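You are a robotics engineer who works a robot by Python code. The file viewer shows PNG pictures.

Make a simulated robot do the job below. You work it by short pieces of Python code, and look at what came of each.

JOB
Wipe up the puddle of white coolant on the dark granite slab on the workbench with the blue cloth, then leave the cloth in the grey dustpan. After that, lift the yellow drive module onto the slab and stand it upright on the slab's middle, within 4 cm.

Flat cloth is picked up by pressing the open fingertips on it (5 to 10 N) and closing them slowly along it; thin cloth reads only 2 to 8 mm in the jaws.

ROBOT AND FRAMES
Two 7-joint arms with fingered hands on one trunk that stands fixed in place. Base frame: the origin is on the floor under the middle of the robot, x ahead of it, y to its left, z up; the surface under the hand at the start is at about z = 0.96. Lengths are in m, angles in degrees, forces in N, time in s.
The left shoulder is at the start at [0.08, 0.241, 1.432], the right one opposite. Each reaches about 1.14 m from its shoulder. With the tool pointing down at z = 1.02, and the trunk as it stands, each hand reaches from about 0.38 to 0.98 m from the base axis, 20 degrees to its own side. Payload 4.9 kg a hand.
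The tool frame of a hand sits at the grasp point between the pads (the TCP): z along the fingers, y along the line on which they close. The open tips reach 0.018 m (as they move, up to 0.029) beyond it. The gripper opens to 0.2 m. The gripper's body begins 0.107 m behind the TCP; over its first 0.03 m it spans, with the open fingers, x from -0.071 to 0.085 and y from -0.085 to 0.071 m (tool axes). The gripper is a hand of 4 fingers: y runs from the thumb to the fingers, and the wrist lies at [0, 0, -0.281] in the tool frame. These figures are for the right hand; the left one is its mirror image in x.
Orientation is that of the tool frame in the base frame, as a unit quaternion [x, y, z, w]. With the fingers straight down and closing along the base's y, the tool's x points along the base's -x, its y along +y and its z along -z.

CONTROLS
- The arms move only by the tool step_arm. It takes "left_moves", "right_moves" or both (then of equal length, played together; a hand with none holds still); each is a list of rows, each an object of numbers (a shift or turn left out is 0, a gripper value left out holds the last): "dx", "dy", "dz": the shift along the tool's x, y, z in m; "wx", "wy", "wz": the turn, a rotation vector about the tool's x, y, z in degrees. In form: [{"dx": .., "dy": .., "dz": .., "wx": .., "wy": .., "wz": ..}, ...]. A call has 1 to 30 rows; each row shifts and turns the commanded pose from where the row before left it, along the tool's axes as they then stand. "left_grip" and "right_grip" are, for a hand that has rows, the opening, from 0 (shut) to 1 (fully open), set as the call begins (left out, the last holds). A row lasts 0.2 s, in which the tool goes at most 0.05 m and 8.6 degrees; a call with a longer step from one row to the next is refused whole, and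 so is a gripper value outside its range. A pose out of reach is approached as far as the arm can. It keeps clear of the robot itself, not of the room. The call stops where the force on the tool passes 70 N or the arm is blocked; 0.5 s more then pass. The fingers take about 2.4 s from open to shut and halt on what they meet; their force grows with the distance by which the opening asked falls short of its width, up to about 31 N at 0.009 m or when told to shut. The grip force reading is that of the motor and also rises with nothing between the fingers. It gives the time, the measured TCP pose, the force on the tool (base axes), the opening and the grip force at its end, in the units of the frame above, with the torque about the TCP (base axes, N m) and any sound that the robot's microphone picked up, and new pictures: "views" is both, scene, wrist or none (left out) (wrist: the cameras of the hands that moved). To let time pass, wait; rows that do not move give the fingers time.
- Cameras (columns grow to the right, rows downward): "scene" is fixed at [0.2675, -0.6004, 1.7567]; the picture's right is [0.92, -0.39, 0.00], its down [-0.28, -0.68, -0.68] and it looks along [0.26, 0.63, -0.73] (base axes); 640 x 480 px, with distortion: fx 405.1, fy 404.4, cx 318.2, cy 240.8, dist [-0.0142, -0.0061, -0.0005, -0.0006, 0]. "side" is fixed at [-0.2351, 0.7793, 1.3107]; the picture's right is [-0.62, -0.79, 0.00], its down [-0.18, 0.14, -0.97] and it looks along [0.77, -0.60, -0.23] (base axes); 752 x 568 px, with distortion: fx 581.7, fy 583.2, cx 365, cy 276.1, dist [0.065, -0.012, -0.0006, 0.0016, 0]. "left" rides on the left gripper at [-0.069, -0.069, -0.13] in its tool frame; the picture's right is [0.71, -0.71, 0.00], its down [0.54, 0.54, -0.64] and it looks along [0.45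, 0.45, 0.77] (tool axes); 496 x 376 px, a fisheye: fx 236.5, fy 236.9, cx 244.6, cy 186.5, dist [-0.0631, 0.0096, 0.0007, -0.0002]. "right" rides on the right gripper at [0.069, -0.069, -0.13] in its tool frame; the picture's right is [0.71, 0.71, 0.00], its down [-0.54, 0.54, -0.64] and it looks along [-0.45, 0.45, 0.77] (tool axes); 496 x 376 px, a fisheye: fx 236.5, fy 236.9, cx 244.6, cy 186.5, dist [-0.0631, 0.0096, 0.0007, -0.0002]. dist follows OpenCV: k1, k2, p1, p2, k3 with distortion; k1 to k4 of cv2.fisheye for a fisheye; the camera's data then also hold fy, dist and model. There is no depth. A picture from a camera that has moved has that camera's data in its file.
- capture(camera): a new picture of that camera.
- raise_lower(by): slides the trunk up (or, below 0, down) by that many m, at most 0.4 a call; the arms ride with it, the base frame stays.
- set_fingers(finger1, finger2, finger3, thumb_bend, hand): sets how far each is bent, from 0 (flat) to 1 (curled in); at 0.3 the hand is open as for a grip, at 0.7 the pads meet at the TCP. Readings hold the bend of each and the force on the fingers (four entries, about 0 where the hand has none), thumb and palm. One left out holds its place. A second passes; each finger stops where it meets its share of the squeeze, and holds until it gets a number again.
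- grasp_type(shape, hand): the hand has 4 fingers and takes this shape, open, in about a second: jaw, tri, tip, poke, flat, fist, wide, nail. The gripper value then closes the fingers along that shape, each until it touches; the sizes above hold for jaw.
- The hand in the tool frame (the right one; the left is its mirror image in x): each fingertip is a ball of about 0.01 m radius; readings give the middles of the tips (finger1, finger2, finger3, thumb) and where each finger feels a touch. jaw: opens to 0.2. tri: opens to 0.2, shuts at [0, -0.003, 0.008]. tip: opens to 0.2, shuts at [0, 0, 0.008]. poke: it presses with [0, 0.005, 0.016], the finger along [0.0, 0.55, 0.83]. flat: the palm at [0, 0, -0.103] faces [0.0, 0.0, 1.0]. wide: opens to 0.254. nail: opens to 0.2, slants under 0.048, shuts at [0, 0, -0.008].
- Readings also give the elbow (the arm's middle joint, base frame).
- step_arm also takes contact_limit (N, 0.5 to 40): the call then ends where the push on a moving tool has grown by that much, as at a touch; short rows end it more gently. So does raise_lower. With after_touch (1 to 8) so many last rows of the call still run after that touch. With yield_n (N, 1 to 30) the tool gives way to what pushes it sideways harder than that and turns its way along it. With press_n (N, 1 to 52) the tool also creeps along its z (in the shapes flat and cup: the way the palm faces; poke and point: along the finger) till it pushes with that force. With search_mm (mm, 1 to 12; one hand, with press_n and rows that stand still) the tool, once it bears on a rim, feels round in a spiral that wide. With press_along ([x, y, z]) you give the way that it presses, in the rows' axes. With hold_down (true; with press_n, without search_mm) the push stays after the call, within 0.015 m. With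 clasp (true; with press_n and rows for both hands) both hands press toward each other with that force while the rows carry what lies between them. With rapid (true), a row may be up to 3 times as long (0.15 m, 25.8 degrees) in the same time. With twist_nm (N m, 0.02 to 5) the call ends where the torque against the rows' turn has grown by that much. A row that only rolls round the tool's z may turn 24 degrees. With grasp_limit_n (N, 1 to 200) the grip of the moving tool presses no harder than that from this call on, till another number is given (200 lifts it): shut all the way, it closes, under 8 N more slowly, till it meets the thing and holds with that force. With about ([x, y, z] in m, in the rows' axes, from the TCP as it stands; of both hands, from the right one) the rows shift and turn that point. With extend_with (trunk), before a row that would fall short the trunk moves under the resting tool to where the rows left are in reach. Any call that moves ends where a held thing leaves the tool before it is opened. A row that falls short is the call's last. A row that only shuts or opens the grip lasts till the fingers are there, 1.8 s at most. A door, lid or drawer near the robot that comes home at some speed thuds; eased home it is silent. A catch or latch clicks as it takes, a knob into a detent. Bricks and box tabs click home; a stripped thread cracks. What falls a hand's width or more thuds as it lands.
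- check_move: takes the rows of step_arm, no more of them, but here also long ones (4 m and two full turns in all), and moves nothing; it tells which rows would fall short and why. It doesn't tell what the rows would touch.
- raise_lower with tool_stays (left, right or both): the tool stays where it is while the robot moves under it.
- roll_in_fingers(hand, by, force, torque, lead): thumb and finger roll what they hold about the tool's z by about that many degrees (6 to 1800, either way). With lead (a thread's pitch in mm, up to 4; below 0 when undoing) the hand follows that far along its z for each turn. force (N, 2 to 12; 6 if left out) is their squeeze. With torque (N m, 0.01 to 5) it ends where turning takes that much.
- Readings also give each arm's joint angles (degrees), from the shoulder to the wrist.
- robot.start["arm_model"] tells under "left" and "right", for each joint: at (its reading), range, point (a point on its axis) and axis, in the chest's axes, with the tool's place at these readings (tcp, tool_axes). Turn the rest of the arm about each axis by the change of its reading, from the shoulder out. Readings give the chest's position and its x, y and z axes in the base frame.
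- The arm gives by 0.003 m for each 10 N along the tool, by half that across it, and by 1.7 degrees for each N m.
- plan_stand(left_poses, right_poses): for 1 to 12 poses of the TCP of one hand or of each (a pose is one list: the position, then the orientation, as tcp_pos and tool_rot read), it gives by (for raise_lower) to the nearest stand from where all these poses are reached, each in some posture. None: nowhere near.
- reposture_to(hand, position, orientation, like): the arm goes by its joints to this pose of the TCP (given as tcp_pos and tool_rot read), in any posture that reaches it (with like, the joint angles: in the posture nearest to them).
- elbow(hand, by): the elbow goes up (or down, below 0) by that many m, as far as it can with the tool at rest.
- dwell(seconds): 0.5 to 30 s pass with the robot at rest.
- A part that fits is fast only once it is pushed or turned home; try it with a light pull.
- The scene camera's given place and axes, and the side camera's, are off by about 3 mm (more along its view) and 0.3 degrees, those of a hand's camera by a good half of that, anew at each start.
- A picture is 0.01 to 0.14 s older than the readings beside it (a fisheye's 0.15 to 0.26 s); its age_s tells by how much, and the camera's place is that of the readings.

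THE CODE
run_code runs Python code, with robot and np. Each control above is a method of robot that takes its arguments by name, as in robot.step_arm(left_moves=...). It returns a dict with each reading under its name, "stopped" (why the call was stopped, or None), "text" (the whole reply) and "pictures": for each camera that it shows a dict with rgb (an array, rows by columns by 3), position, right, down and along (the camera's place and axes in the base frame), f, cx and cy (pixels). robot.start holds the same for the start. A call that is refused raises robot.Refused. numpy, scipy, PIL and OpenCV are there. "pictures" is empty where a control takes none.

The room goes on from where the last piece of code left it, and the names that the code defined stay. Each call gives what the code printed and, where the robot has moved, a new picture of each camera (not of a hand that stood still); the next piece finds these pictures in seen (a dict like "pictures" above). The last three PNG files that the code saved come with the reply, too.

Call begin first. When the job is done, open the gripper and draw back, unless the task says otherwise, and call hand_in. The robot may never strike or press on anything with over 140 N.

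Request:
begin()

```text
The code runs in /workdir/runs/start0.
time: 0.0
left_tcp_pos: [0.7069, 0.4045, 1.2914]
left_tool_rot: [0.001, 1.0, 0.0, -0.002]
left_wrist_force: [0.1, -0.2, -0.6]
left_ft_torque: [0.04, 0.03, -0.01]
left_grip_width: 0.2001
left_gripper_force: 0.0
left_shape: jaw
left_bend: [0.3, 0.3, 0.3, 0.3]
left_finger forces: [0.0, 0.0, 0.0, 0.1, 0.1, 0.0]
left_fingertips: [[-0.1104, 0.0004, 0.0081], [0.0, 0.11, 0.0082], [0.1099, -0.0003, 0.0076], [-0.0005, -0.11, 0.0069]]
left_joint angles: [60.1, 108.9, -91.1, 92.4, -71.3, 88.0, -58.2]
left_elbow: [0.3266, 0.5893, 1.5766]
right_tcp_pos: [0.7639, -0.1774, 1.2923]
right_tool_rot: [0.0, 1.0, -0.001, 0.0]
right_wrist_force: [-0.1, 0.0, 0.8]
right_ft_torque: [-0.01, -0.01, -0.02]
right_grip_width: 0.1999
right_gripper_force: 0.2
right_shape: jaw
right_bend: [0.3, 0.3, 0.3, 0.3]
right_finger forces: [0.1, 0.1, 0.0, 0.1, 0.0, 0.0]
right_fingertips: [[0.1094, -0.0005, 0.0074], [-0.0006, 0.1091, 0.0077], [-0.1094, -0.0001, 0.0081], [0.0, -0.1097, 0.0083]]
right_joint angles: [30.8, 84.1, -63.4, 84.1, 80.3, -115.5, -40.3]
right_elbow: [0.484, -0.4408, 1.4059]
trunk travel left (down, up): [-0.45, 0.39]
chest position: [0.0073, 0.0014, 1.4319]
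chest axes: [[1.0, 0.0, -0.0053], [0.0, 1.0, -0.0009], [0.0053, 0.0009, 1.0]]
at 0 s; pictures: scene, right, left, side
```

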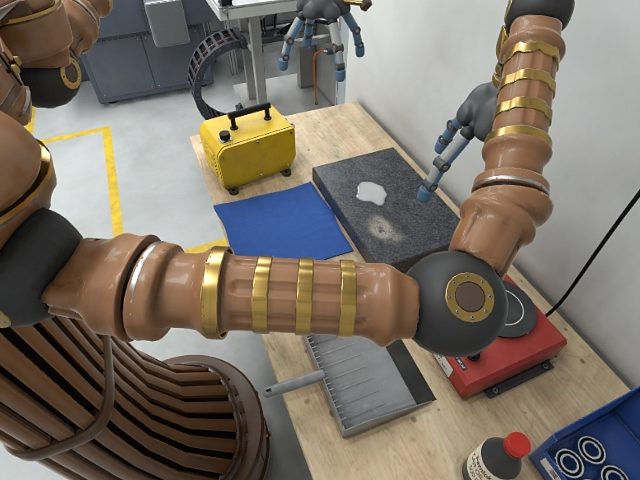

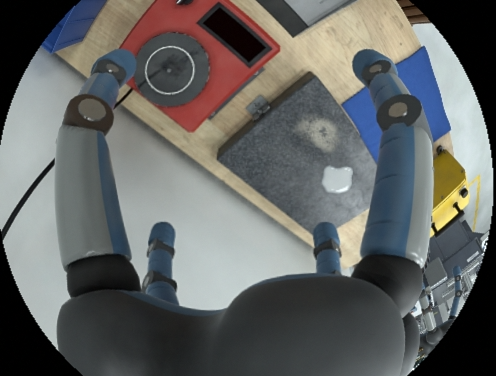

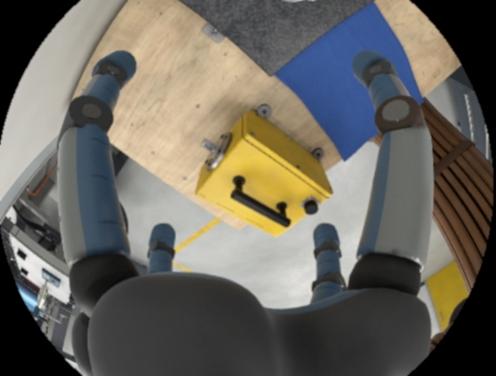

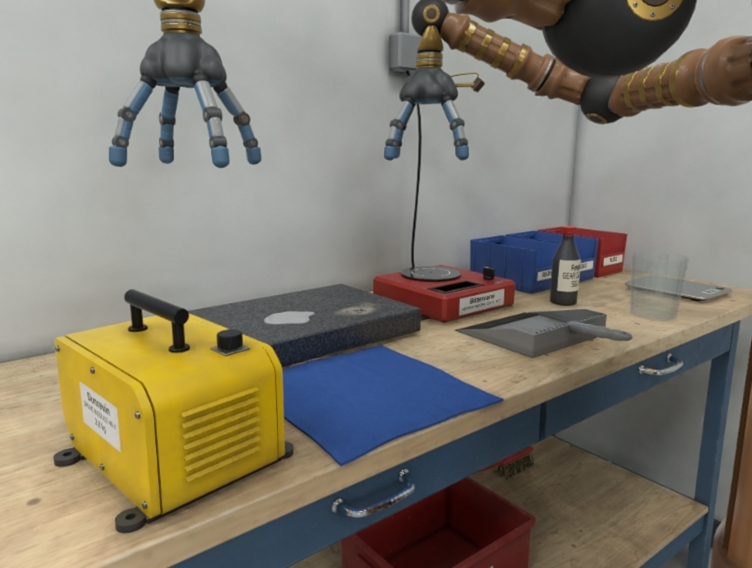

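```python
import numpy as np, cv2, json
from PIL import Image
from scipy.spatial.transform import Rotation as R
np.set_printoptions(precision=4, suppress=True)
S=robot.start
print(S.keys())
for k,v in S['pictures'].items():
    print(k,{a:(b if a!='rgb' else b.shape) for a,b in v.items()})
print(S['arm_model'])
def save(p,name,scale=2,crop=None):
    im=p['rgb'] if isinstance(p,dict) else p
    if crop: im=im[crop[1]:crop[3],crop[0]:crop[2]]
    im=cv2.resize(im,None,fx=scale,fy=scale,interpolation=cv2.INTER_CUBIC)
    Image.fromarray(im).save(name)
P0=S['pictures']
save(P0['scene'],'a.png',3,(170,80,570,460))
save(P0['side'],'b.png',2,(0,200,752,568))
```

```text
dict_keys(['stopped', 'text', 'time', 'left_tcp_pos', 'left_tool_rot', 'left_wrist_force', 'left_ft_torque', 'left_grip_width', 'left_gripper_force', 'left_shape', 'left_bend', 'left_finger forces', 'left_fingertips', 'left_joint angles', 'left_elbow', 'right_tcp_pos', 'right_tool_rot', 'right_wrist_force', 'right_ft_torque', 'right_grip_width', 'right_gripper_force', 'right_shape', 'right_bend', 'right_finger forces', 'right_fingertips', 'right_joint angles', 'right_elbow', 'trunk travel left (down, up)', 'chest position', 'chest axes', 'pictures', 'arm_model'])
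scene {'position': array([ 0.2675, -0.6004,  1.7567]), 'right': array([ 0.9215, -0.3884,  0.    ]), 'down': array([-0.2847, -0.6755, -0.6802]), 'along': array([ 0.2642,  0.6268, -0.7331]), 'f': 405.1, 'cx': 318.2, 'cy': 240.8, 'fy': 404.4, 'dist': array([-0.0142, -0.0061, -0.0005, -0.0006,  0.    ]), 'model': 'radial', 'age_s': 0.038, 'rgb': (480, 640, 3)}
right {'position': array([ 0.6965, -0.2434,  1.4222]), 'right': array([-0.7074,  0.7069,  0.0004]), 'down': array([0.5422, 0.5423, 0.6417]), 'along': array([ 0.4534,  0.4542, -0.767 ]), 'f': 236.5, 'cx': 244.6, 'cy': 186.5, 'fy': 236.9, 'dist': array([-0.0631,  0.0096,  0.0007, -0.0002]), 'model': 'fisheye', 'age_s': 0.178, 'rgb': (376, 496, 3)}
left {'position': array([0.7768, 0.336 , 1.4215]), 'right': array([-0.7076, -0.7067,  0.0017]), 'down': array([-0.5401,  0.5423,  0.6436]), 'along': array([-0.4557,  0.4545, -0.7653]), 'f': 236.5, 'cx': 244.6, 'cy': 186.5, 'fy': 236.9, 'dist': array([-0.0631,  0.0096,  0.0007, -0.0002]), 'model': 'fisheye', 'age_s': 0.211, 'rgb': (376, 496, 3)}
side {'position': array([-0.2351,  0.7793,  1.3107]), 'right': array([-0.6155, -0.7882,  0.    ]), 'down': array([-0.1774,  0.1385, -0.9744]), 'along': array([ 0.768 , -0.5997, -0.225 ]), 'f': 581.7, 'cx': 365.0, 'cy': 276.1, 'fy': 583.2, 'dist': array([ 0.065 , -0.012 , -0.0006,  0.0016,  0.    ]), 'model': 'radial', 'age_s': 0.023, 'rgb': (568, 752, 3)}
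{'left': {'at': [60.07, 108.92, -91.13, 92.38, -71.26, 87.97, -58.18], 'range': [[-107.0, 107.0], [-66.0, 124.0], [-147.0, 147.0], [2.0, 147.0], [-164.0, 164.0], [-115.0, 115.0], [-172.0, 172.0]], 'point': [[0.0718, 0.2395, 0.1111], [0.0724, 0.2396, 0.0008], [0.1355, 0.3496, 0.0447], [0.3187, 0.5857, 0.1466], [0.4519, 0.5492, 0.1564], [0.6903, 0.4013, 0.1486], [0.691, 0.4013, 0.0786]], 'axis': [[-0.0053, -0.0009, 1.0], [0.8666, -0.4989, 0.0041], [-0.4702, -0.8195, -0.3275], [0.1497, 0.2917, -0.9447], [-0.8495, 0.5269, 0.0281], [0.5272, 0.8497, 0.0059], [-0.0094, -0.0011, 1.0]], 'slides': [False, False, False, False, False, False, False], 'tcp': [0.693, 0.4016, -0.1321], 'tool_axes': [[-1.0, -0.0001, -0.0094], [-0.0001, 1.0, 0.0011], [0.0094, 0.0011, -1.0]]}, 'right': {'at': [30.82, 84.08, -63.43, 84.13, 80.33, -115.49, -40.33], 'range': [[-107.0, 107.0], [-66.0, 124.0], [-147.0, 147.0], [2.0, 147.0], [-164.0, 164.0], [-115.0, 115.0], [-172.0, 172.0]], 'point': [[0.0718, -0.2423, 0.1106], [0.0724, -0.2422, 0.0003], [0.1871, -0.3106, -0.013], [0.4752, -0.4393, -0.0254], [0.5849, -0.3725, 0.0262], [0.7478, -0.1794, 0.1485], [0.7484, -0.1794, 0.0785]], 'axis': [[0.0053, 0.0009, -1.0], [-0.5123, -0.8588, -0.0035], [0.8548, -0.5095, -0.099], [-0.1547, -0.4322, 0.8884], [0.5802, 0.6881, 0.4358], [0.7623, -0.6472, 0.007], [0.0092, 0.0001, -1.0]], 'slides': [False, False, False, False, False, False, False], 'tcp': [0.7504, -0.1794, -0.1322], 'tool_axes': [[-1.0, 0.0001, -0.0092], [0.0001, 1.0, 0.0001], [0.0092, 0.0001, -1.0]]}}
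at 0 s; pictures: a.png, b.png
```

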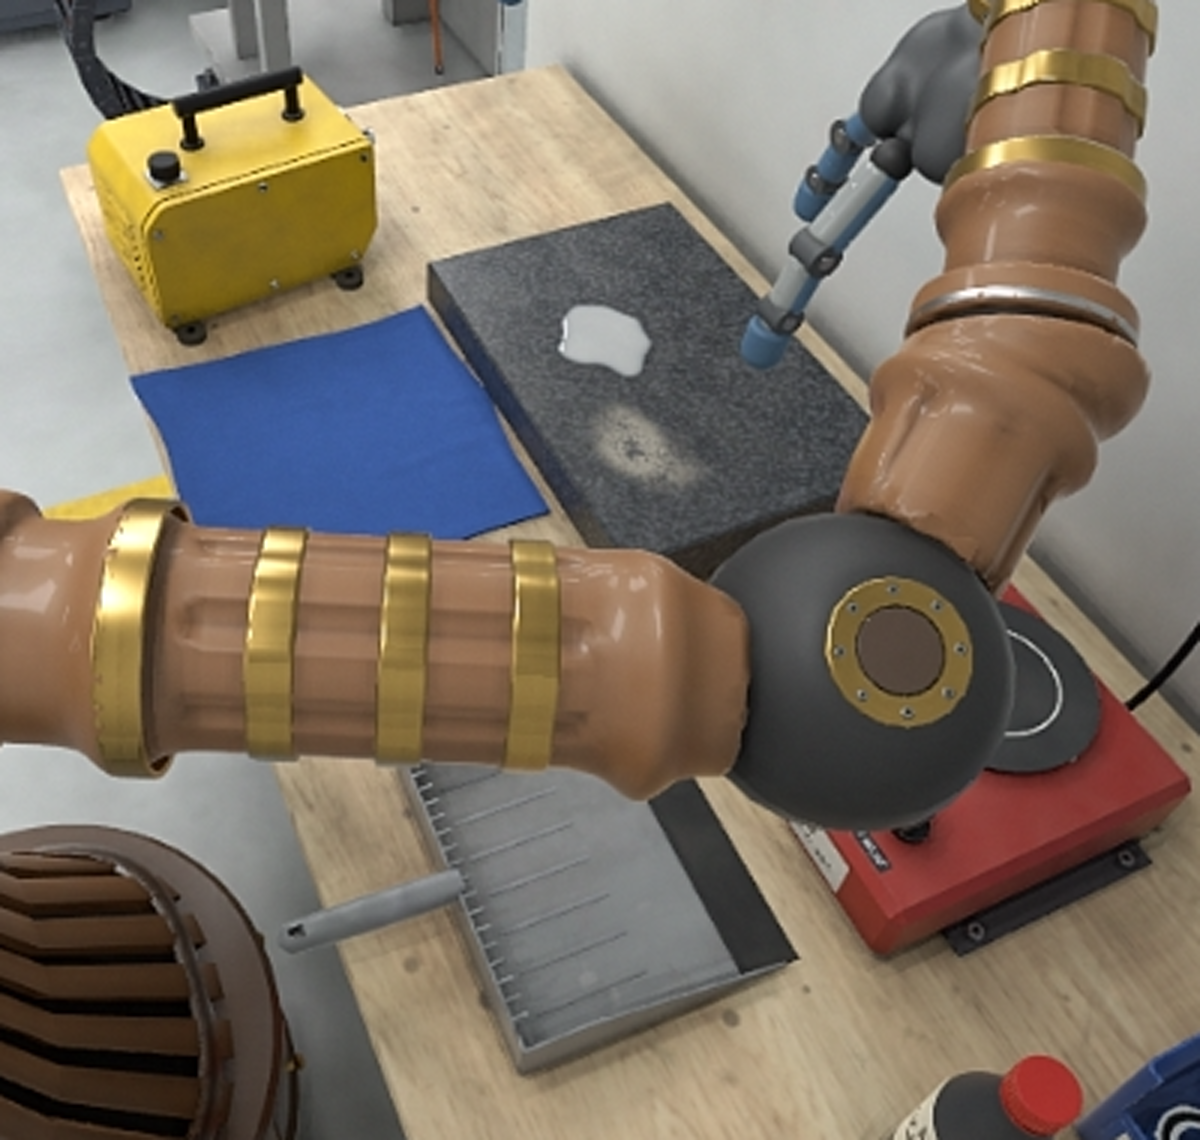

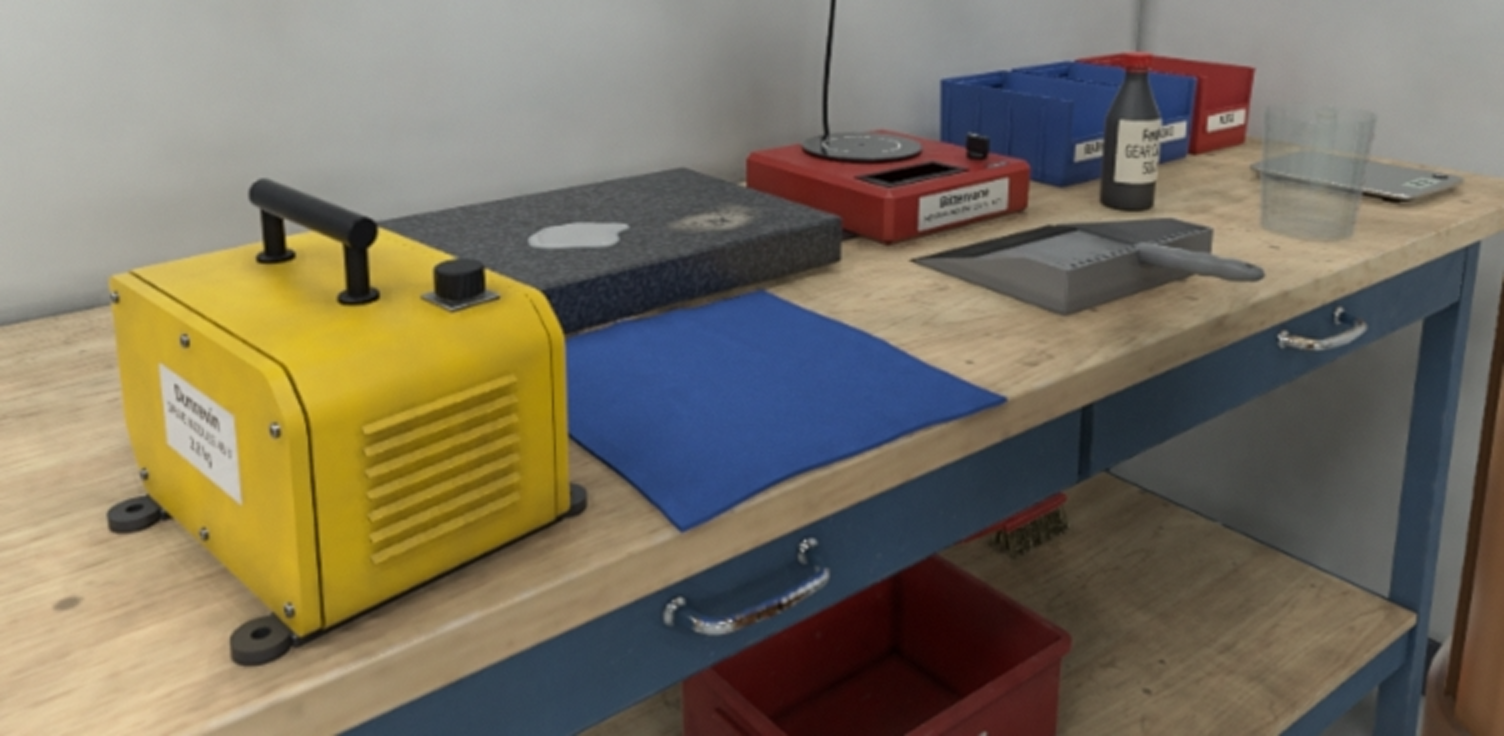

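```python
def ray(p,u,v):
    K=np.array([[p['f'],0,p['cx']],[0,p['fy'],p['cy']],[0,0,1.]])
    pt=np.array([[[u,v]]],float)
    if p['model']=='fisheye': n=cv2.fisheye.undistortPoints(pt,K,np.array(p['dist']))[0,0]
    else: n=cv2.undistortPoints(pt,K,np.array(p['dist']))[0,0]
    d=n[0]*p['right']+n[1]*p['down']+p['along']
    return np.array(p['position']),d/np.linalg.norm(d)
def onz(p,u,v,z):
    o,d=ray(p,u,v); return o+d*(z-o[2])/d[2]
def tri(*obs):
    A=np.zeros((3,3));b=np.zeros(3);rs=[]
    for p,u,v in obs:
        o,d=ray(p,u,v);M=np.eye(3)-np.outer(d,d);A+=M;b+=M@o;rs.append((o,M))
    x=np.linalg.solve(A,b)
    return x,[round(float(np.linalg.norm(M@(x-o))),4) for o,M in rs]
def proj(p,X):
    X=np.atleast_2d(np.array(X,float))-p['position']
    C=np.stack([X@p['right'],X@p['down'],X@p['along']],1)
    K=np.array([[p['f'],0,p['cx']],[0,p['fy'],p['cy']],[0,0,1.]])
    if p['model']=='fisheye':
        r=np.hypot(C[:,0],C[:,1]);th=np.arctan2(r,C[:,2]);k=p['dist']
        td=th*(1+k[0]*th**2+k[1]*th**4+k[2]*th**6+k[3]*th**8)
        s=td/np.maximum(r,1e-9)
        return np.stack([p['f']*C[:,0]*s+p['cx'],p['fy']*C[:,1]*s+p['cy']],1)
    return cv2.projectPoints(C,np.zeros(3),np.zeros(3),K,np.array(p['dist']))[0][:,0]
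def ortho(p,z,x0,x1,y0,y1,res=0.001,name=None,grid=0.05):
    # up = +x, left = +y
    xs=np.arange(x1,x0,-res);ys=np.arange(y1,y0,-res)
    XX,YY=np.meshgrid(xs,ys,indexing='ij')
    uv=proj(p,np.stack([XX.ravel(),YY.ravel(),np.full(XX.size,z)],1)).astype(np.float32)
    im=cv2.remap(p['rgb'],uv[:,0].reshape(XX.shape),uv[:,1].reshape(XX.shape),cv2.INTER_CUBIC)
    if grid:
        im=im.copy()
        for x in np.arange(np.ceil(x0/grid)*grid,x1,grid):
            r=int(round((x1-x)/res))
            cv2.putText(im,'%.2f'%x,(0,r),0,0.4,(255,0,0),1)
            for y in np.arange(np.ceil(y0/grid)*grid,y1,grid):
                c=int(round((y1-y)/res)); cv2.drawMarker(im,(c,r),(255,0,0),0,5,1)
        for y in np.arange(np.ceil(y0/grid)*grid,y1,grid):
            c=int(round((y1-y)/res)); cv2.putText(im,'%.2f'%y,(c-15,12),0,0.4,(255,0,0),1)
    if name: Image.fromarray(im).save(name)
    return im
sc,sd=P0['scene'],P0['side']
a=lambda u,v:(sc,170+(u+.5)/3-.5,80+(v+.5)/3-.5)
b=lambda u,v:(sd,(u+.5)/2-.5,200+(v+.5)/2-.5)
print('cloth far R',tri(a(549,513),b(762,290)))
print('cloth near L',tri(a(131,377),b(683,531)))
print('puddle',tri(a(604,338),b(578,235)))
print('stain',tri(a(632,447),b(715,219)))
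print('handle near',tri(a(178,106),b(364,232)))
print('handle far',tri(a(299,74),b(258,190)))
print('knob',tri(a(163,161),b(459,266)))
print('foot',tri(a(349,274),), ) if 0 else None
print('pan lip R',tri(a(798,959),b(1072,226)))
print('pan handle',tri(a(282,938),b(1262,272)))
print('pan back R top',tri(a(523,1050),b(1212,228)))
for n,uv in dict(sl_nearL=(429,264),sl_farL=(668,203)).items(): print(n,[onz(*a(*uv),z) for z in (0.95,0.96,1.0,1.01)])
save(P0['side'],'a.png',6,(50,360,160,470))
save(P0['left'],'b.png',3)
save(P0['right'],'c.png',3)
```

```text
cloth far R (array([0.6461, 0.053 , 0.9041]), [0.0033, 0.0033])
cloth near L (array([0.3265, 0.3862, 0.9062]), [0.0064, 0.0064])
puddle (array([0.7734, 0.1959, 0.9612]), [0.0051, 0.0051])
stain (array([0.7267, 0.0521, 0.9614]), [0.003, 0.003])
handle near (array([0.4494, 0.5356, 1.1076]), [0.0072, 0.0072])
handle far (array([0.5859, 0.5557, 1.1069]), [0.0044, 0.0044])
knob (array([0.4178, 0.488 , 1.0819]), [0.0046, 0.0046])
pan lip R (array([ 0.61  , -0.3979,  0.9052]), [0.0155, 0.0155])
pan handle (array([ 0.2907, -0.2571,  0.9546]), [0.0039, 0.0039])
pan back R top (array([ 0.4109, -0.3821,  0.9457]), [0.0031, 0.0031])
sl_nearL [array([0.6683, 0.397 , 0.95  ]), array([0.6634, 0.3846, 0.96  ]), array([0.6435, 0.3352, 1.    ]), array([0.6385, 0.3228, 1.01  ])]
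sl_farL [array([0.9667, 0.3971, 0.95  ]), array([0.958 , 0.3848, 0.96  ]), array([0.9233, 0.3353, 1.    ]), array([0.9147, 0.3229, 1.01  ])]
at 0 s; pictures: a.png, b.png, c.png
```

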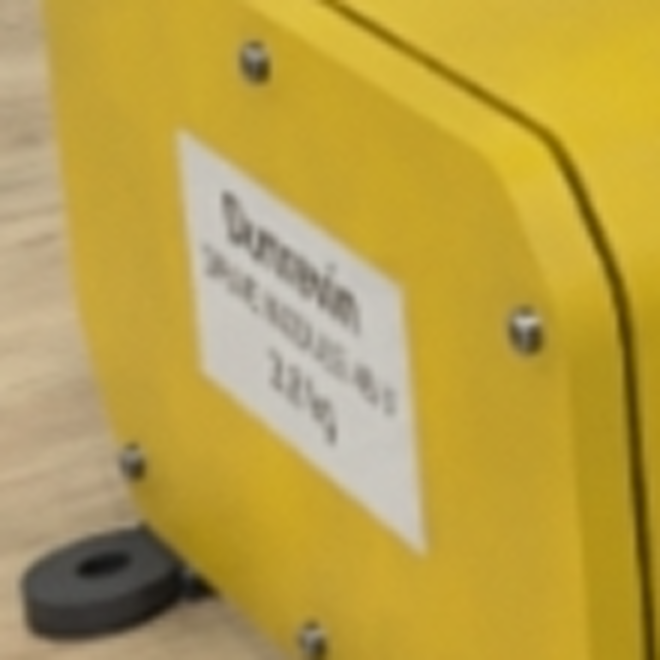

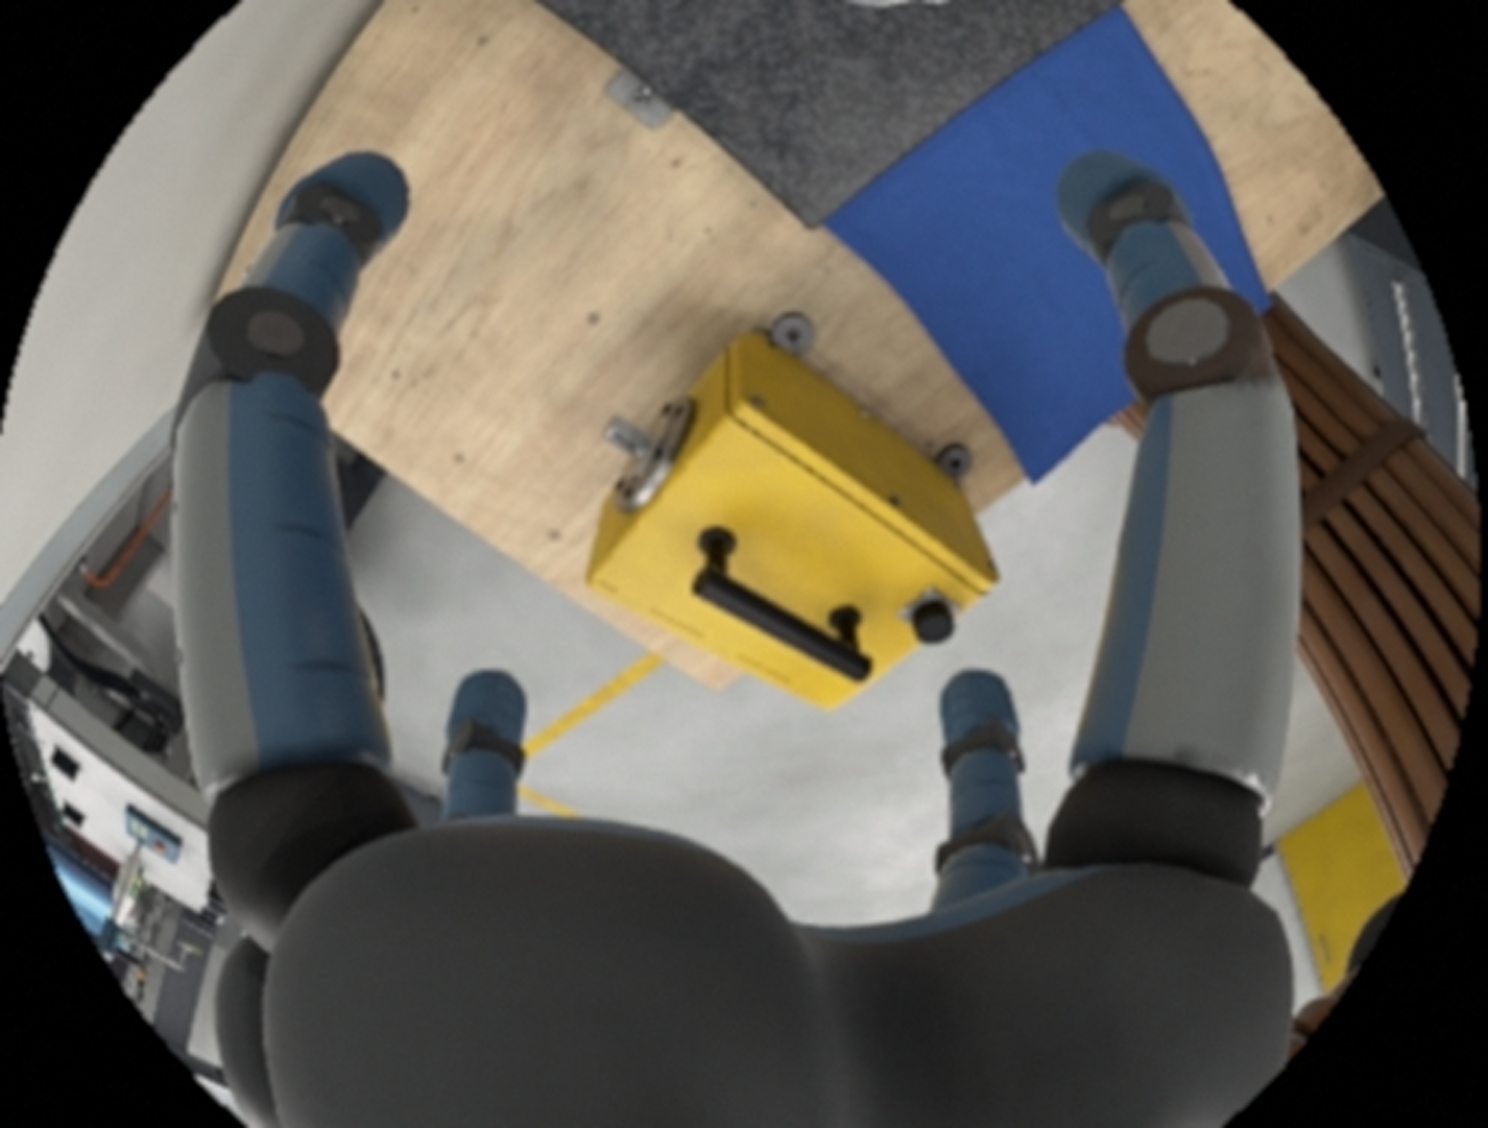

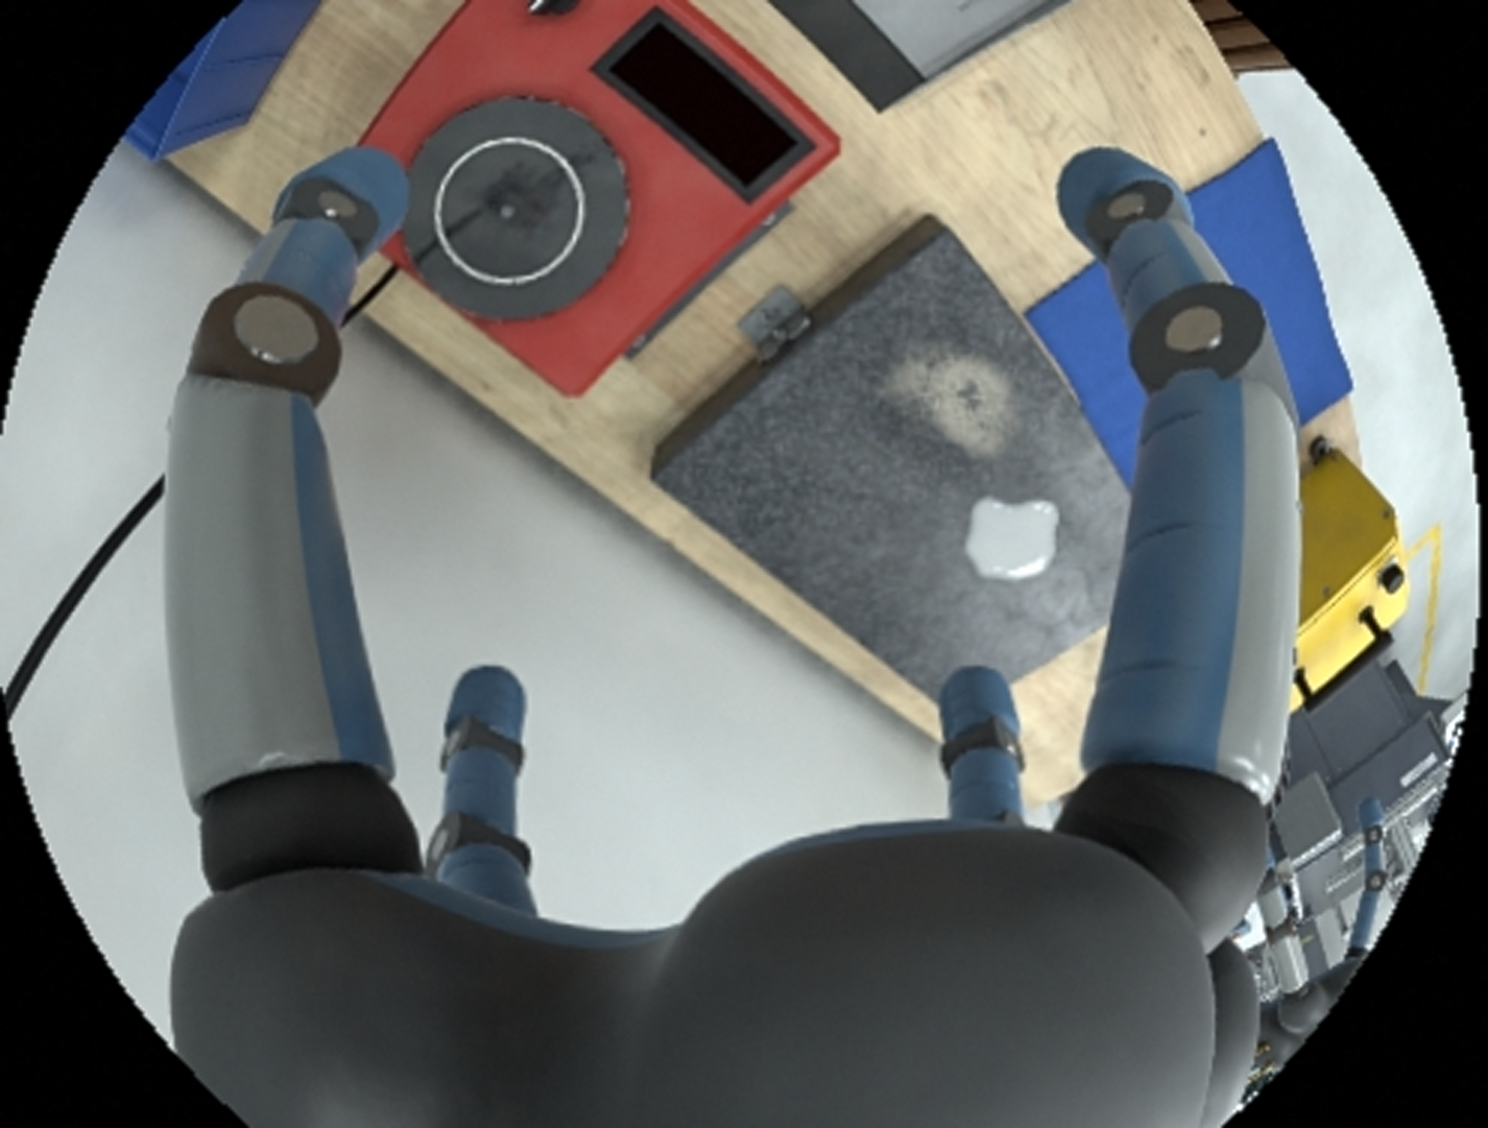

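```python
i1=ortho(sc,0.96,0.55,1.05,-0.2,0.5);i2=ortho(P0['right'],0.96,0.55,1.05,-0.2,0.5)
Image.fromarray(np.vstack([i1,i2])).save('a.png')
i1=ortho(sc,0.908,0.25,0.75,-0.5,0.75);i2=ortho(P0['left'],0.908,0.25,0.75,-0.5,0.75)
Image.fromarray(np.vstack([i1,i2])).save('b.png')
i1=ortho(sd,0.908,0.25,0.75,-0.5,0.75);i2=ortho(P0['right'],0.908,0.25,0.75,-0.5,0.75)
Image.fromarray(np.vstack([i1,i2])).save('c.png')
```

```text
at 0 s; pictures: a.png, b.png, c.png
```

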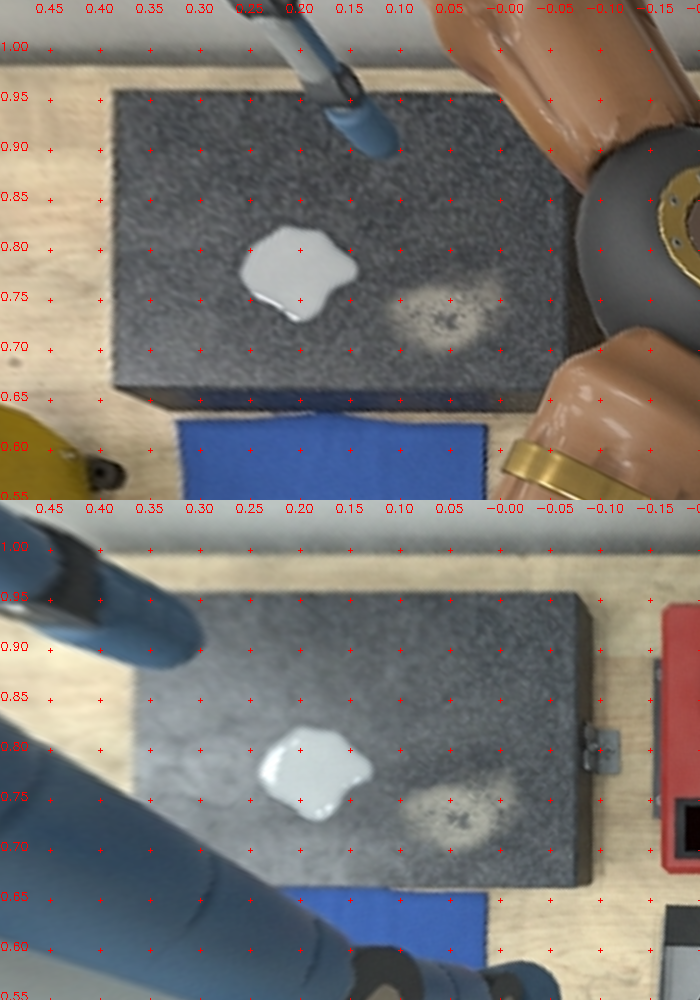

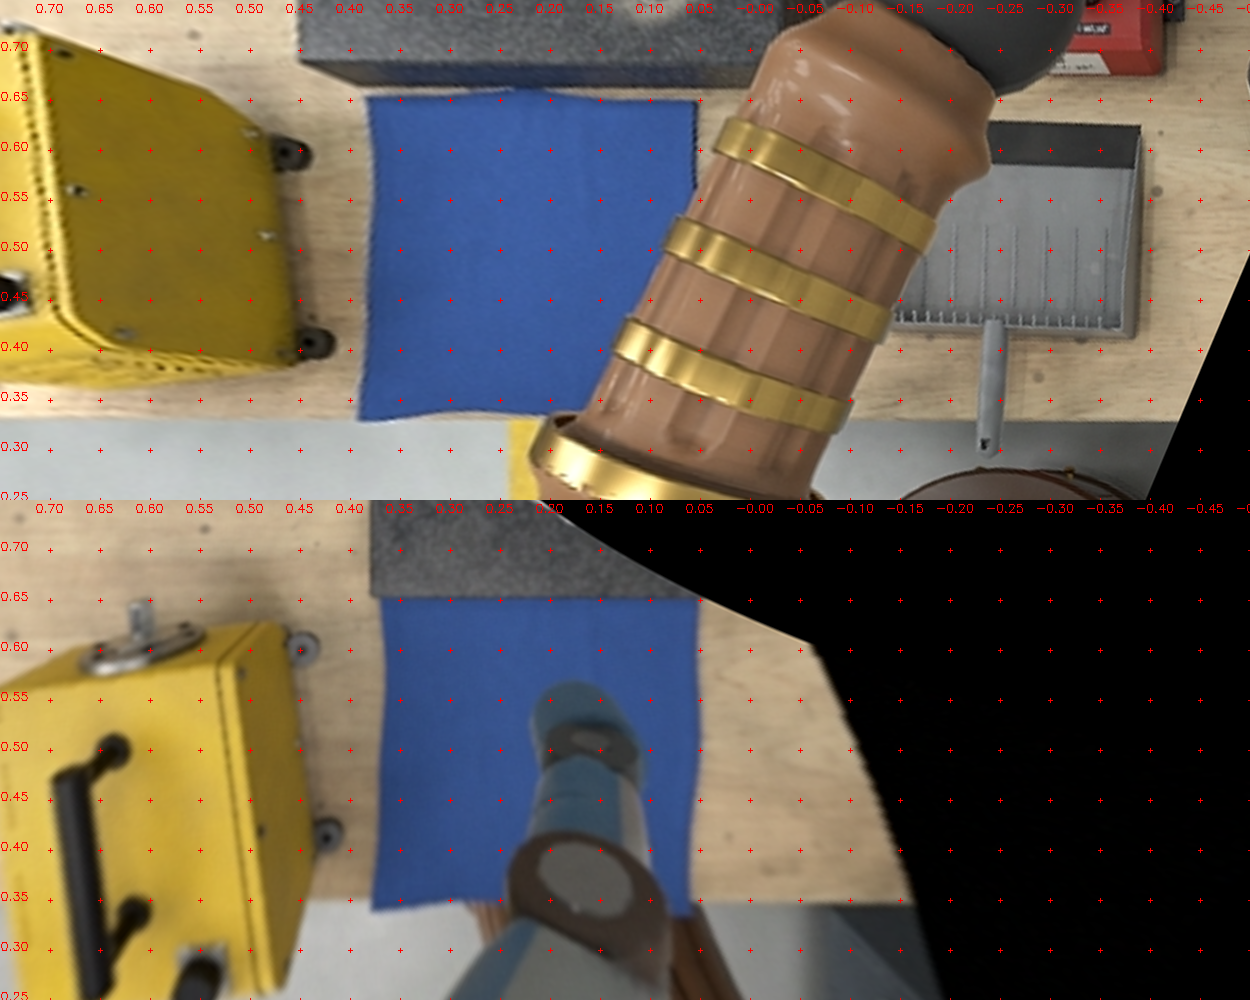

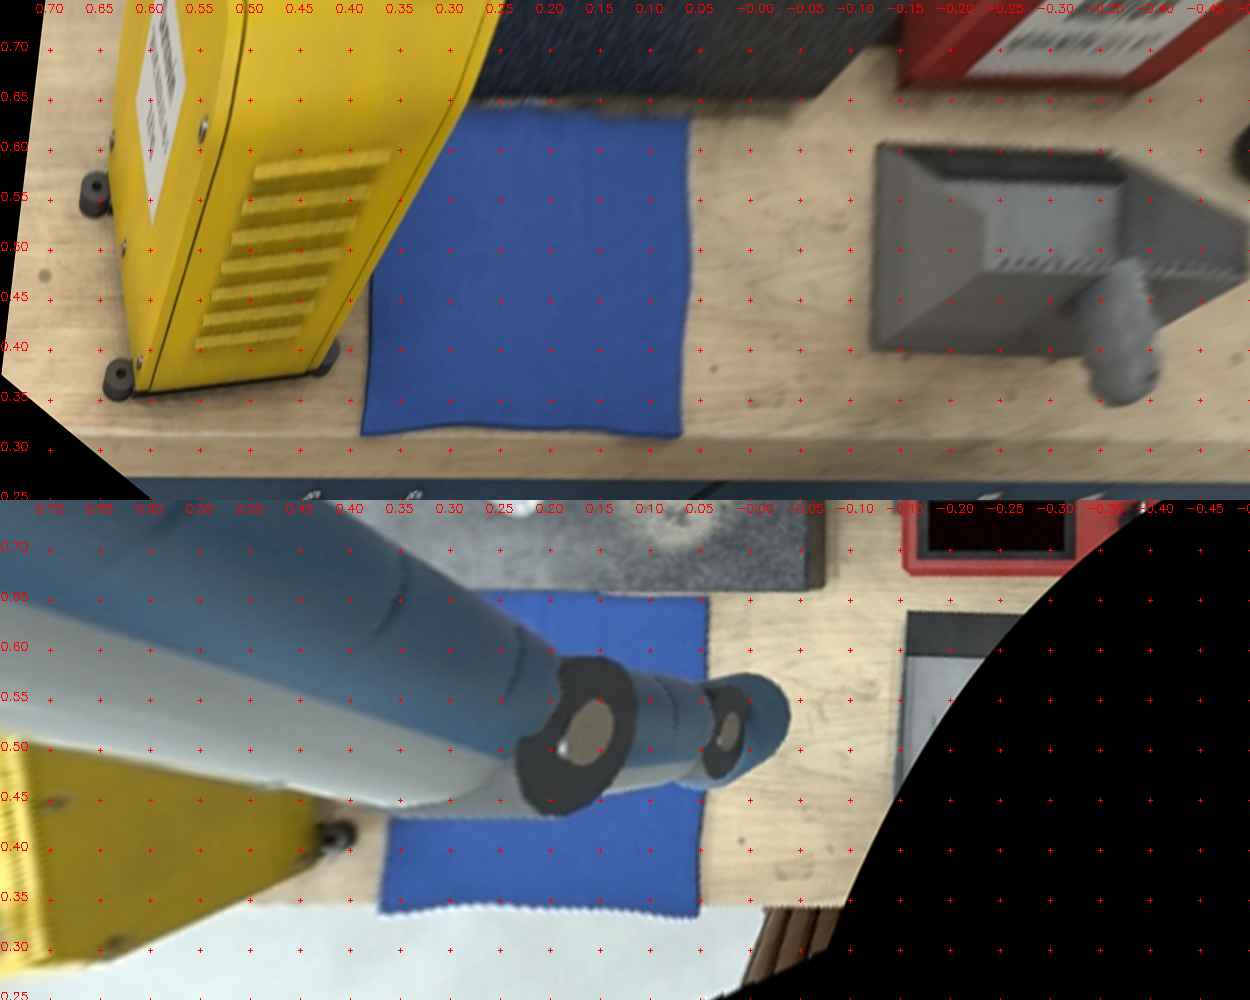

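```python
last=dict(S)
def upd(r):
    global last
    last=dict(last); last.update(r); return r
def pose(h): return np.array(last[h+'_tcp_pos']),R.from_quat(last[h+'_tool_rot'])
DOWN=R.from_quat([0,1,0,0])
def Rz(a): return R.from_euler('z',a,degrees=True)
def rows_between(p0,r0,p1,r1,step=0.035,astep=6.0,n=None):
    d=np.array(p1)-p0; rv=(r0.inv()*r1).as_rotvec()
    if n is None: n=max(1,int(np.ceil(max(np.linalg.norm(d)/step,np.degrees(np.linalg.norm(rv))/astep))))
    rows=[];r=r0
    for i in range(n):
        t=r.inv().apply(d/n);w=np.degrees(rv/n)
        rows.append(dict(dx=float(t[0]),dy=float(t[1]),dz=float(t[2]),wx=float(w[0]),wy=float(w[1]),wz=float(w[2])))
        r=r*R.from_rotvec(rv/n)
    return rows
def show(r,h):
    print('t',r.get('time'),'stopped',r.get('stopped'))
    for k in ['tcp_pos','tool_rot','wrist_force','ft_torque','grip_width','gripper_force','finger forces','joint angles','elbow']:
        print(' ',k,r.get(h+'_'+k),end=';')
    print()
    for k in r:
        if 'sound' in k or 'heard' in k: print(k,r[k])
def goto(h,p,rot=None,step=0.035,astep=6.0,quiet=False,**kw):
    p0,r0=pose(h)
    if rot is None: rot=r0
    rows=rows_between(p0,r0,p,rot,step,astep)
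    while rows:
        r=upd(robot.step_arm(**{h+'_moves':rows[:30]},**kw)); rows=rows[30:]
        if r['stopped']: break
    if not quiet: show(r,h)
    return r
def check(h,wps):
    p0,r0=pose(h);rows=[]
    for p,rot in wps:
        rows+=rows_between(p0,r0,p,rot,n=1);p0,r0=np.array(p,float),rot
    r=robot.check_move(**{h+'_moves':rows}); print(r['text']); return r
check('left',[([0.56,0.60,1.36],DOWN)])
r=goto('left',[0.56,0.60,1.36],DOWN)
print(r['text'])
check('right',[([0.495,0.215,1.15],DOWN),([0.495,0.215,0.92],DOWN),([0.495,0.215,1.25],DOWN),([0.78,0.195,1.25],DOWN),([0.78,0.195,0.98],DOWN),([0.87,0.28,0.98],DOWN),([0.78,0.195,1.25],DOWN),([0.51,-0.265,1.25],DOWN),([0.51,-0.265,0.96],DOWN)])
```

```text
every row is in reach
left fingertips at the last pose, as now bent (base frame): [[0.668, 0.598, 1.353], [0.557, 0.708, 1.353], [0.448, 0.598, 1.352], [0.558, 0.488, 1.353]]
t 2.9 stopped None
  tcp_pos [0.558, 0.5963, 1.3611];  tool_rot [0.001, 1.0, -0.001, -0.002];  wrist_force [-0.2, 0.1, -0.1];  ft_torque [0.0, -0.01, -0.02];  grip_width 0.2001;  gripper_force 0.1;  finger forces [0.0, 0.0, 0.1, 0.0, 0.0, 0.0];  joint angles [86.9, 111.1, -82.2, 98.2, -68.0, 94.2, -76.5];  elbow [0.1443, 0.6544, 1.5965];
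time: 2.9
left_tcp_pos: [0.558, 0.5963, 1.3611]
left_tool_rot: [0.001, 1.0, -0.001, -0.002]
left_wrist_force: [-0.2, 0.1, -0.1]
left_ft_torque: [0.0, -0.01, -0.02]
left_grip_width: 0.2001
left_gripper_force: 0.1
left_shape: jaw
left_bend: [0.3, 0.3, 0.3, 0.3]
left_finger forces: [0.0, 0.0, 0.1, 0.0, 0.0, 0.0]
left_fingertips: [[-0.1104, 0.0004, 0.0081], [0.0, 0.11, 0.0082], [0.1099, -0.0003, 0.0076], [-0.0005, -0.11, 0.0069]]
left_joint angles: [86.9, 111.1, -82.2, 98.2, -68.0, 94.2, -76.5]
left_elbow: [0.1443, 0.6544, 1.5965]
right_tcp_pos: [0.7635, -0.1778, 1.2928]
right_tool_rot: [0.0, 1.0, -0.002, 0.0]
right_wrist_force: [-0.5, 0.3, 0.1]
right_ft_torque: [0.04, 0.01, 0.01]
right_grip_width: 0.1999
right_gripper_force: 0.1
right_shape: jaw
right_bend: [0.3, 0.3, 0.3, 0.3]
right_finger forces: [0.0, 0.0, 0.0, 0.0, 0.1, 0.0]
right_fingertips: [[0.1094, -0.0005, 0.0074], [-0.0006, 0.1091, 0.0077], [-0.1094, -0.0001, 0.0081], [0.0, -0.1097, 0.0083]]
right_joint angles: [30.8, 84.1, -63.5, 83.9, 80.3, -115.5, -40.6]
right_elbow: [0.484, -0.4408, 1.4059]
left joints allow a turn about the tool's z of: [100.0, -250.0]
trunk travel left (down, up): [-0.45, 0.39]
chest position: [0.0061, 0.0028, 1.4317]
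chest axes: [[1.0, 0.0001, -0.0042], [-0.0001, 1.0, -0.0015], [0.0042, 0.0015, 1.0]]
right hand would fall short: row 6, 7 (row 6: the arm is stretched; short by 0.1 m and 0.0 degrees; another posture of the arm reaches the last pose; with extend_with the robot looks for a place from which the rows are in reach)
right fingertips at the last pose, as now bent (base frame): [[0.4, -0.264, 0.952], [0.509, -0.155, 0.952], [0.618, -0.264, 0.952], [0.509, -0.374, 0.951]]
at 3 s; pictures: scene, left, side
```

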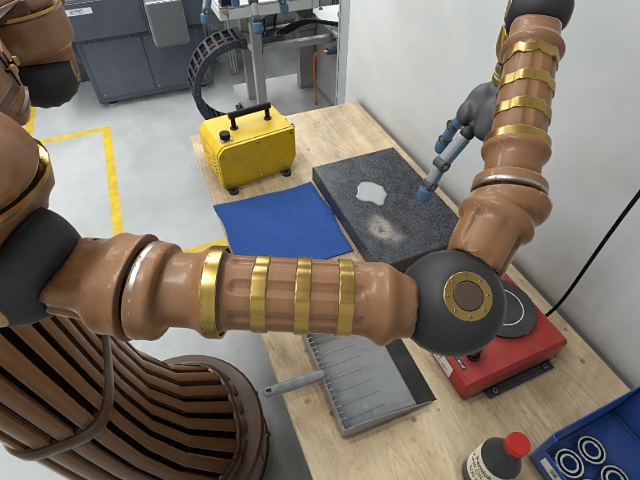

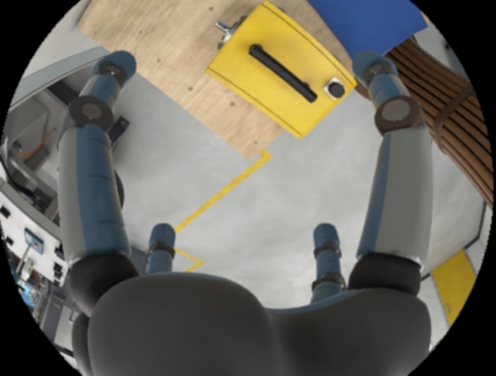

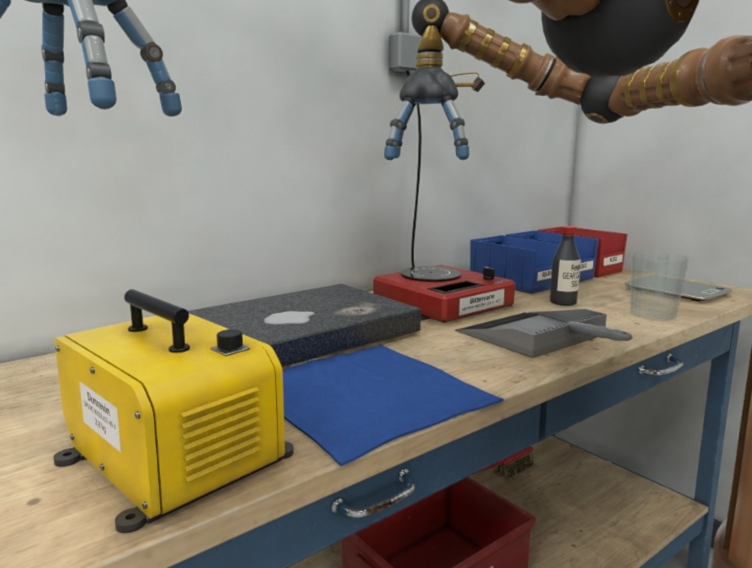

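```python
PL1=seen['left']
for yaw in (0,-45,45):
    D=Rz(yaw)*DOWN
    print(yaw)
    check('left',[([0.495,0.215,1.3],D),([0.495,0.215,0.92],D),([0.495,0.215,1.25],D),([0.78,0.195,1.25],D),([0.78,0.195,0.98],D),([0.88,0.3,0.98],D),([0.88,0.08,0.98],D),([0.78,0.195,1.25],D),([0.51,0.0,1.25],D),([0.51,-0.265,1.25],D),([0.51,-0.265,0.96],D)])
check('right',[([0.6,-0.5,1.3],DOWN),([0.35,-0.7,1.3],DOWN)])
check('right',[([0.6,-0.5,1.3],Rz(-30)*DOWN),([0.35,-0.7,1.3],Rz(-60)*DOWN),([0.1,-0.75,1.25],Rz(-80)*DOWN)])
```

```text
0
every row is in reach
left fingertips at the last pose, as now bent (base frame): [[0.626, -0.262, 0.95], [0.516, -0.153, 0.95], [0.406, -0.263, 0.949], [0.516, -0.373, 0.949]]
-45
left hand would fall short: row 10, 11 (row 10: the arm would meet the other arm; short by 0.018 m and 0.0 degrees; another posture of the arm reaches the last pose; with extend_with the robot looks for a place from which the rows are in reach)
left fingertips at the last pose, as now bent (base frame): [[0.594, -0.34, 0.95], [0.594, -0.185, 0.95], [0.438, -0.185, 0.949], [0.439, -0.341, 0.949]]
45
every row is in reach
left fingertips at the last pose, as now bent (base frame): [[0.594, -0.185, 0.95], [0.438, -0.185, 0.949], [0.439, -0.341, 0.949], [0.594, -0.34, 0.95]]
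right hand would fall short: row 2 (row 2: joint 1, 6 at its end (1 is at the shoulder); short by 0.019 m and 0.0 degrees; another posture of the arm reaches the last pose; with extend_with the robot looks for a place from which the rows are in reach)
right fingertips at the last pose, as now bent (base frame): [[0.24, -0.7, 1.29], [0.349, -0.591, 1.291], [0.458, -0.7, 1.29], [0.349, -0.81, 1.29]]
right hand would fall short: row 2, 3 (row 2: joint 1, 6 at its end (1 is at the shoulder); short by 0.019 m and 2.0 degrees; another posture of the arm reaches the last pose; with extend_with the robot looks for a place from which the rows are in reach)
right fingertips at the last pose, as now bent (base frame): [[0.08, -0.643, 1.241], [0.206, -0.731, 1.24], [0.118, -0.858, 1.24], [-0.009, -0.769, 1.24]]
at 3 s; pictures: scene, side
```

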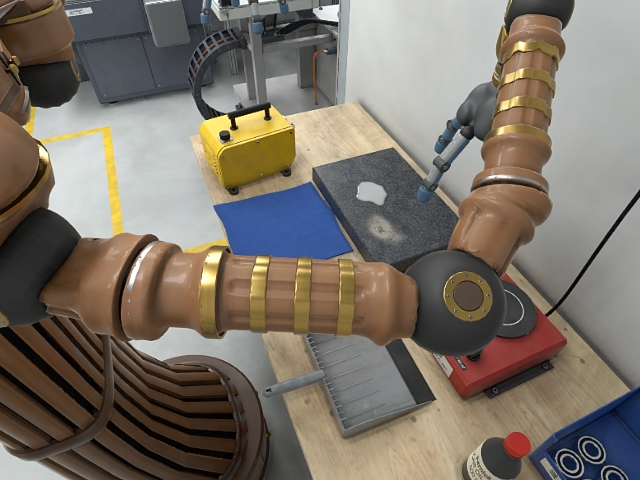

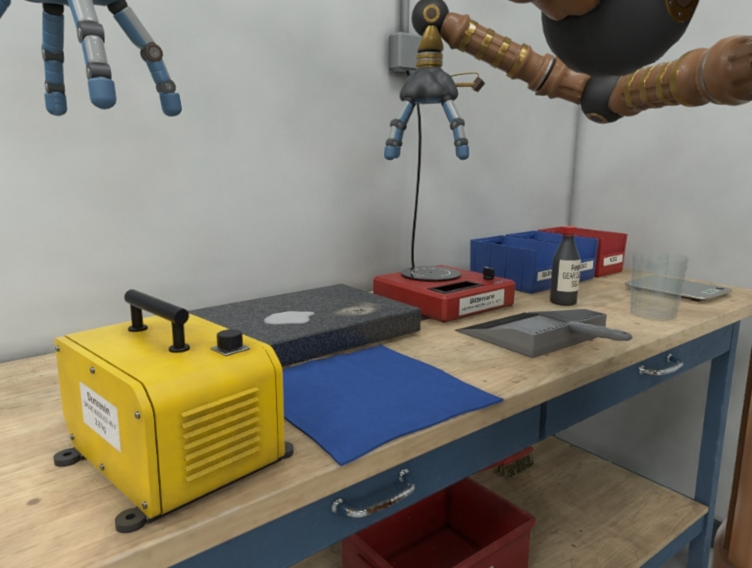

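```python
c=check('right',[([0.66,-0.40,1.3],DOWN),([0.52,-0.62,1.3],Rz(-15)*DOWN)])
r=goto('right',[0.66,-0.40,1.3],DOWN)
PR1=robot.capture(camera='right')['pictures']['right']
r=goto('right',[0.52,-0.62,1.3],Rz(-15)*DOWN)
save(PR1,'a.png',2)
```

```text
every row is in reach
right fingertips at the last pose, as now bent (base frame): [[0.414, -0.592, 1.291], [0.547, -0.515, 1.291], [0.624, -0.649, 1.291], [0.49, -0.727, 1.29]]
t 5.0 stopped None
  tcp_pos [0.663, -0.3962, 1.2976];  tool_rot [0.0, 1.0, 0.0, 0.0];  wrist_force [-0.3, -1.3, -1.0];  ft_torque [-0.02, -0.02, -0.03];  grip_width 0.1999;  gripper_force 0.0;  finger forces [0.0, 0.0, 0.0, 0.0, 0.0, 0.0];  joint angles [63.6, 99.8, -79.6, 100.0, 101.5, -98.2, -52.0];  elbow [0.3121, -0.6158, 1.513];
t 7.8 stopped None
  tcp_pos [0.5147, -0.6215, 1.3036];  tool_rot [0.127, 0.992, 0.002, 0.001];  wrist_force [-0.8, -0.2, -0.2];  ft_torque [0.01, 0.04, -0.02];  grip_width 0.1999;  gripper_force 0.2;  finger forces [0.1, 0.1, 0.0, 0.0, 0.1, 0.0];  joint angles [91.5, 97.3, -76.6, 104.0, 100.7, -100.7, -60.8];  elbow [0.1072, -0.6837, 1.4984];
at 8 s; pictures: scene, right, side, a.png
```

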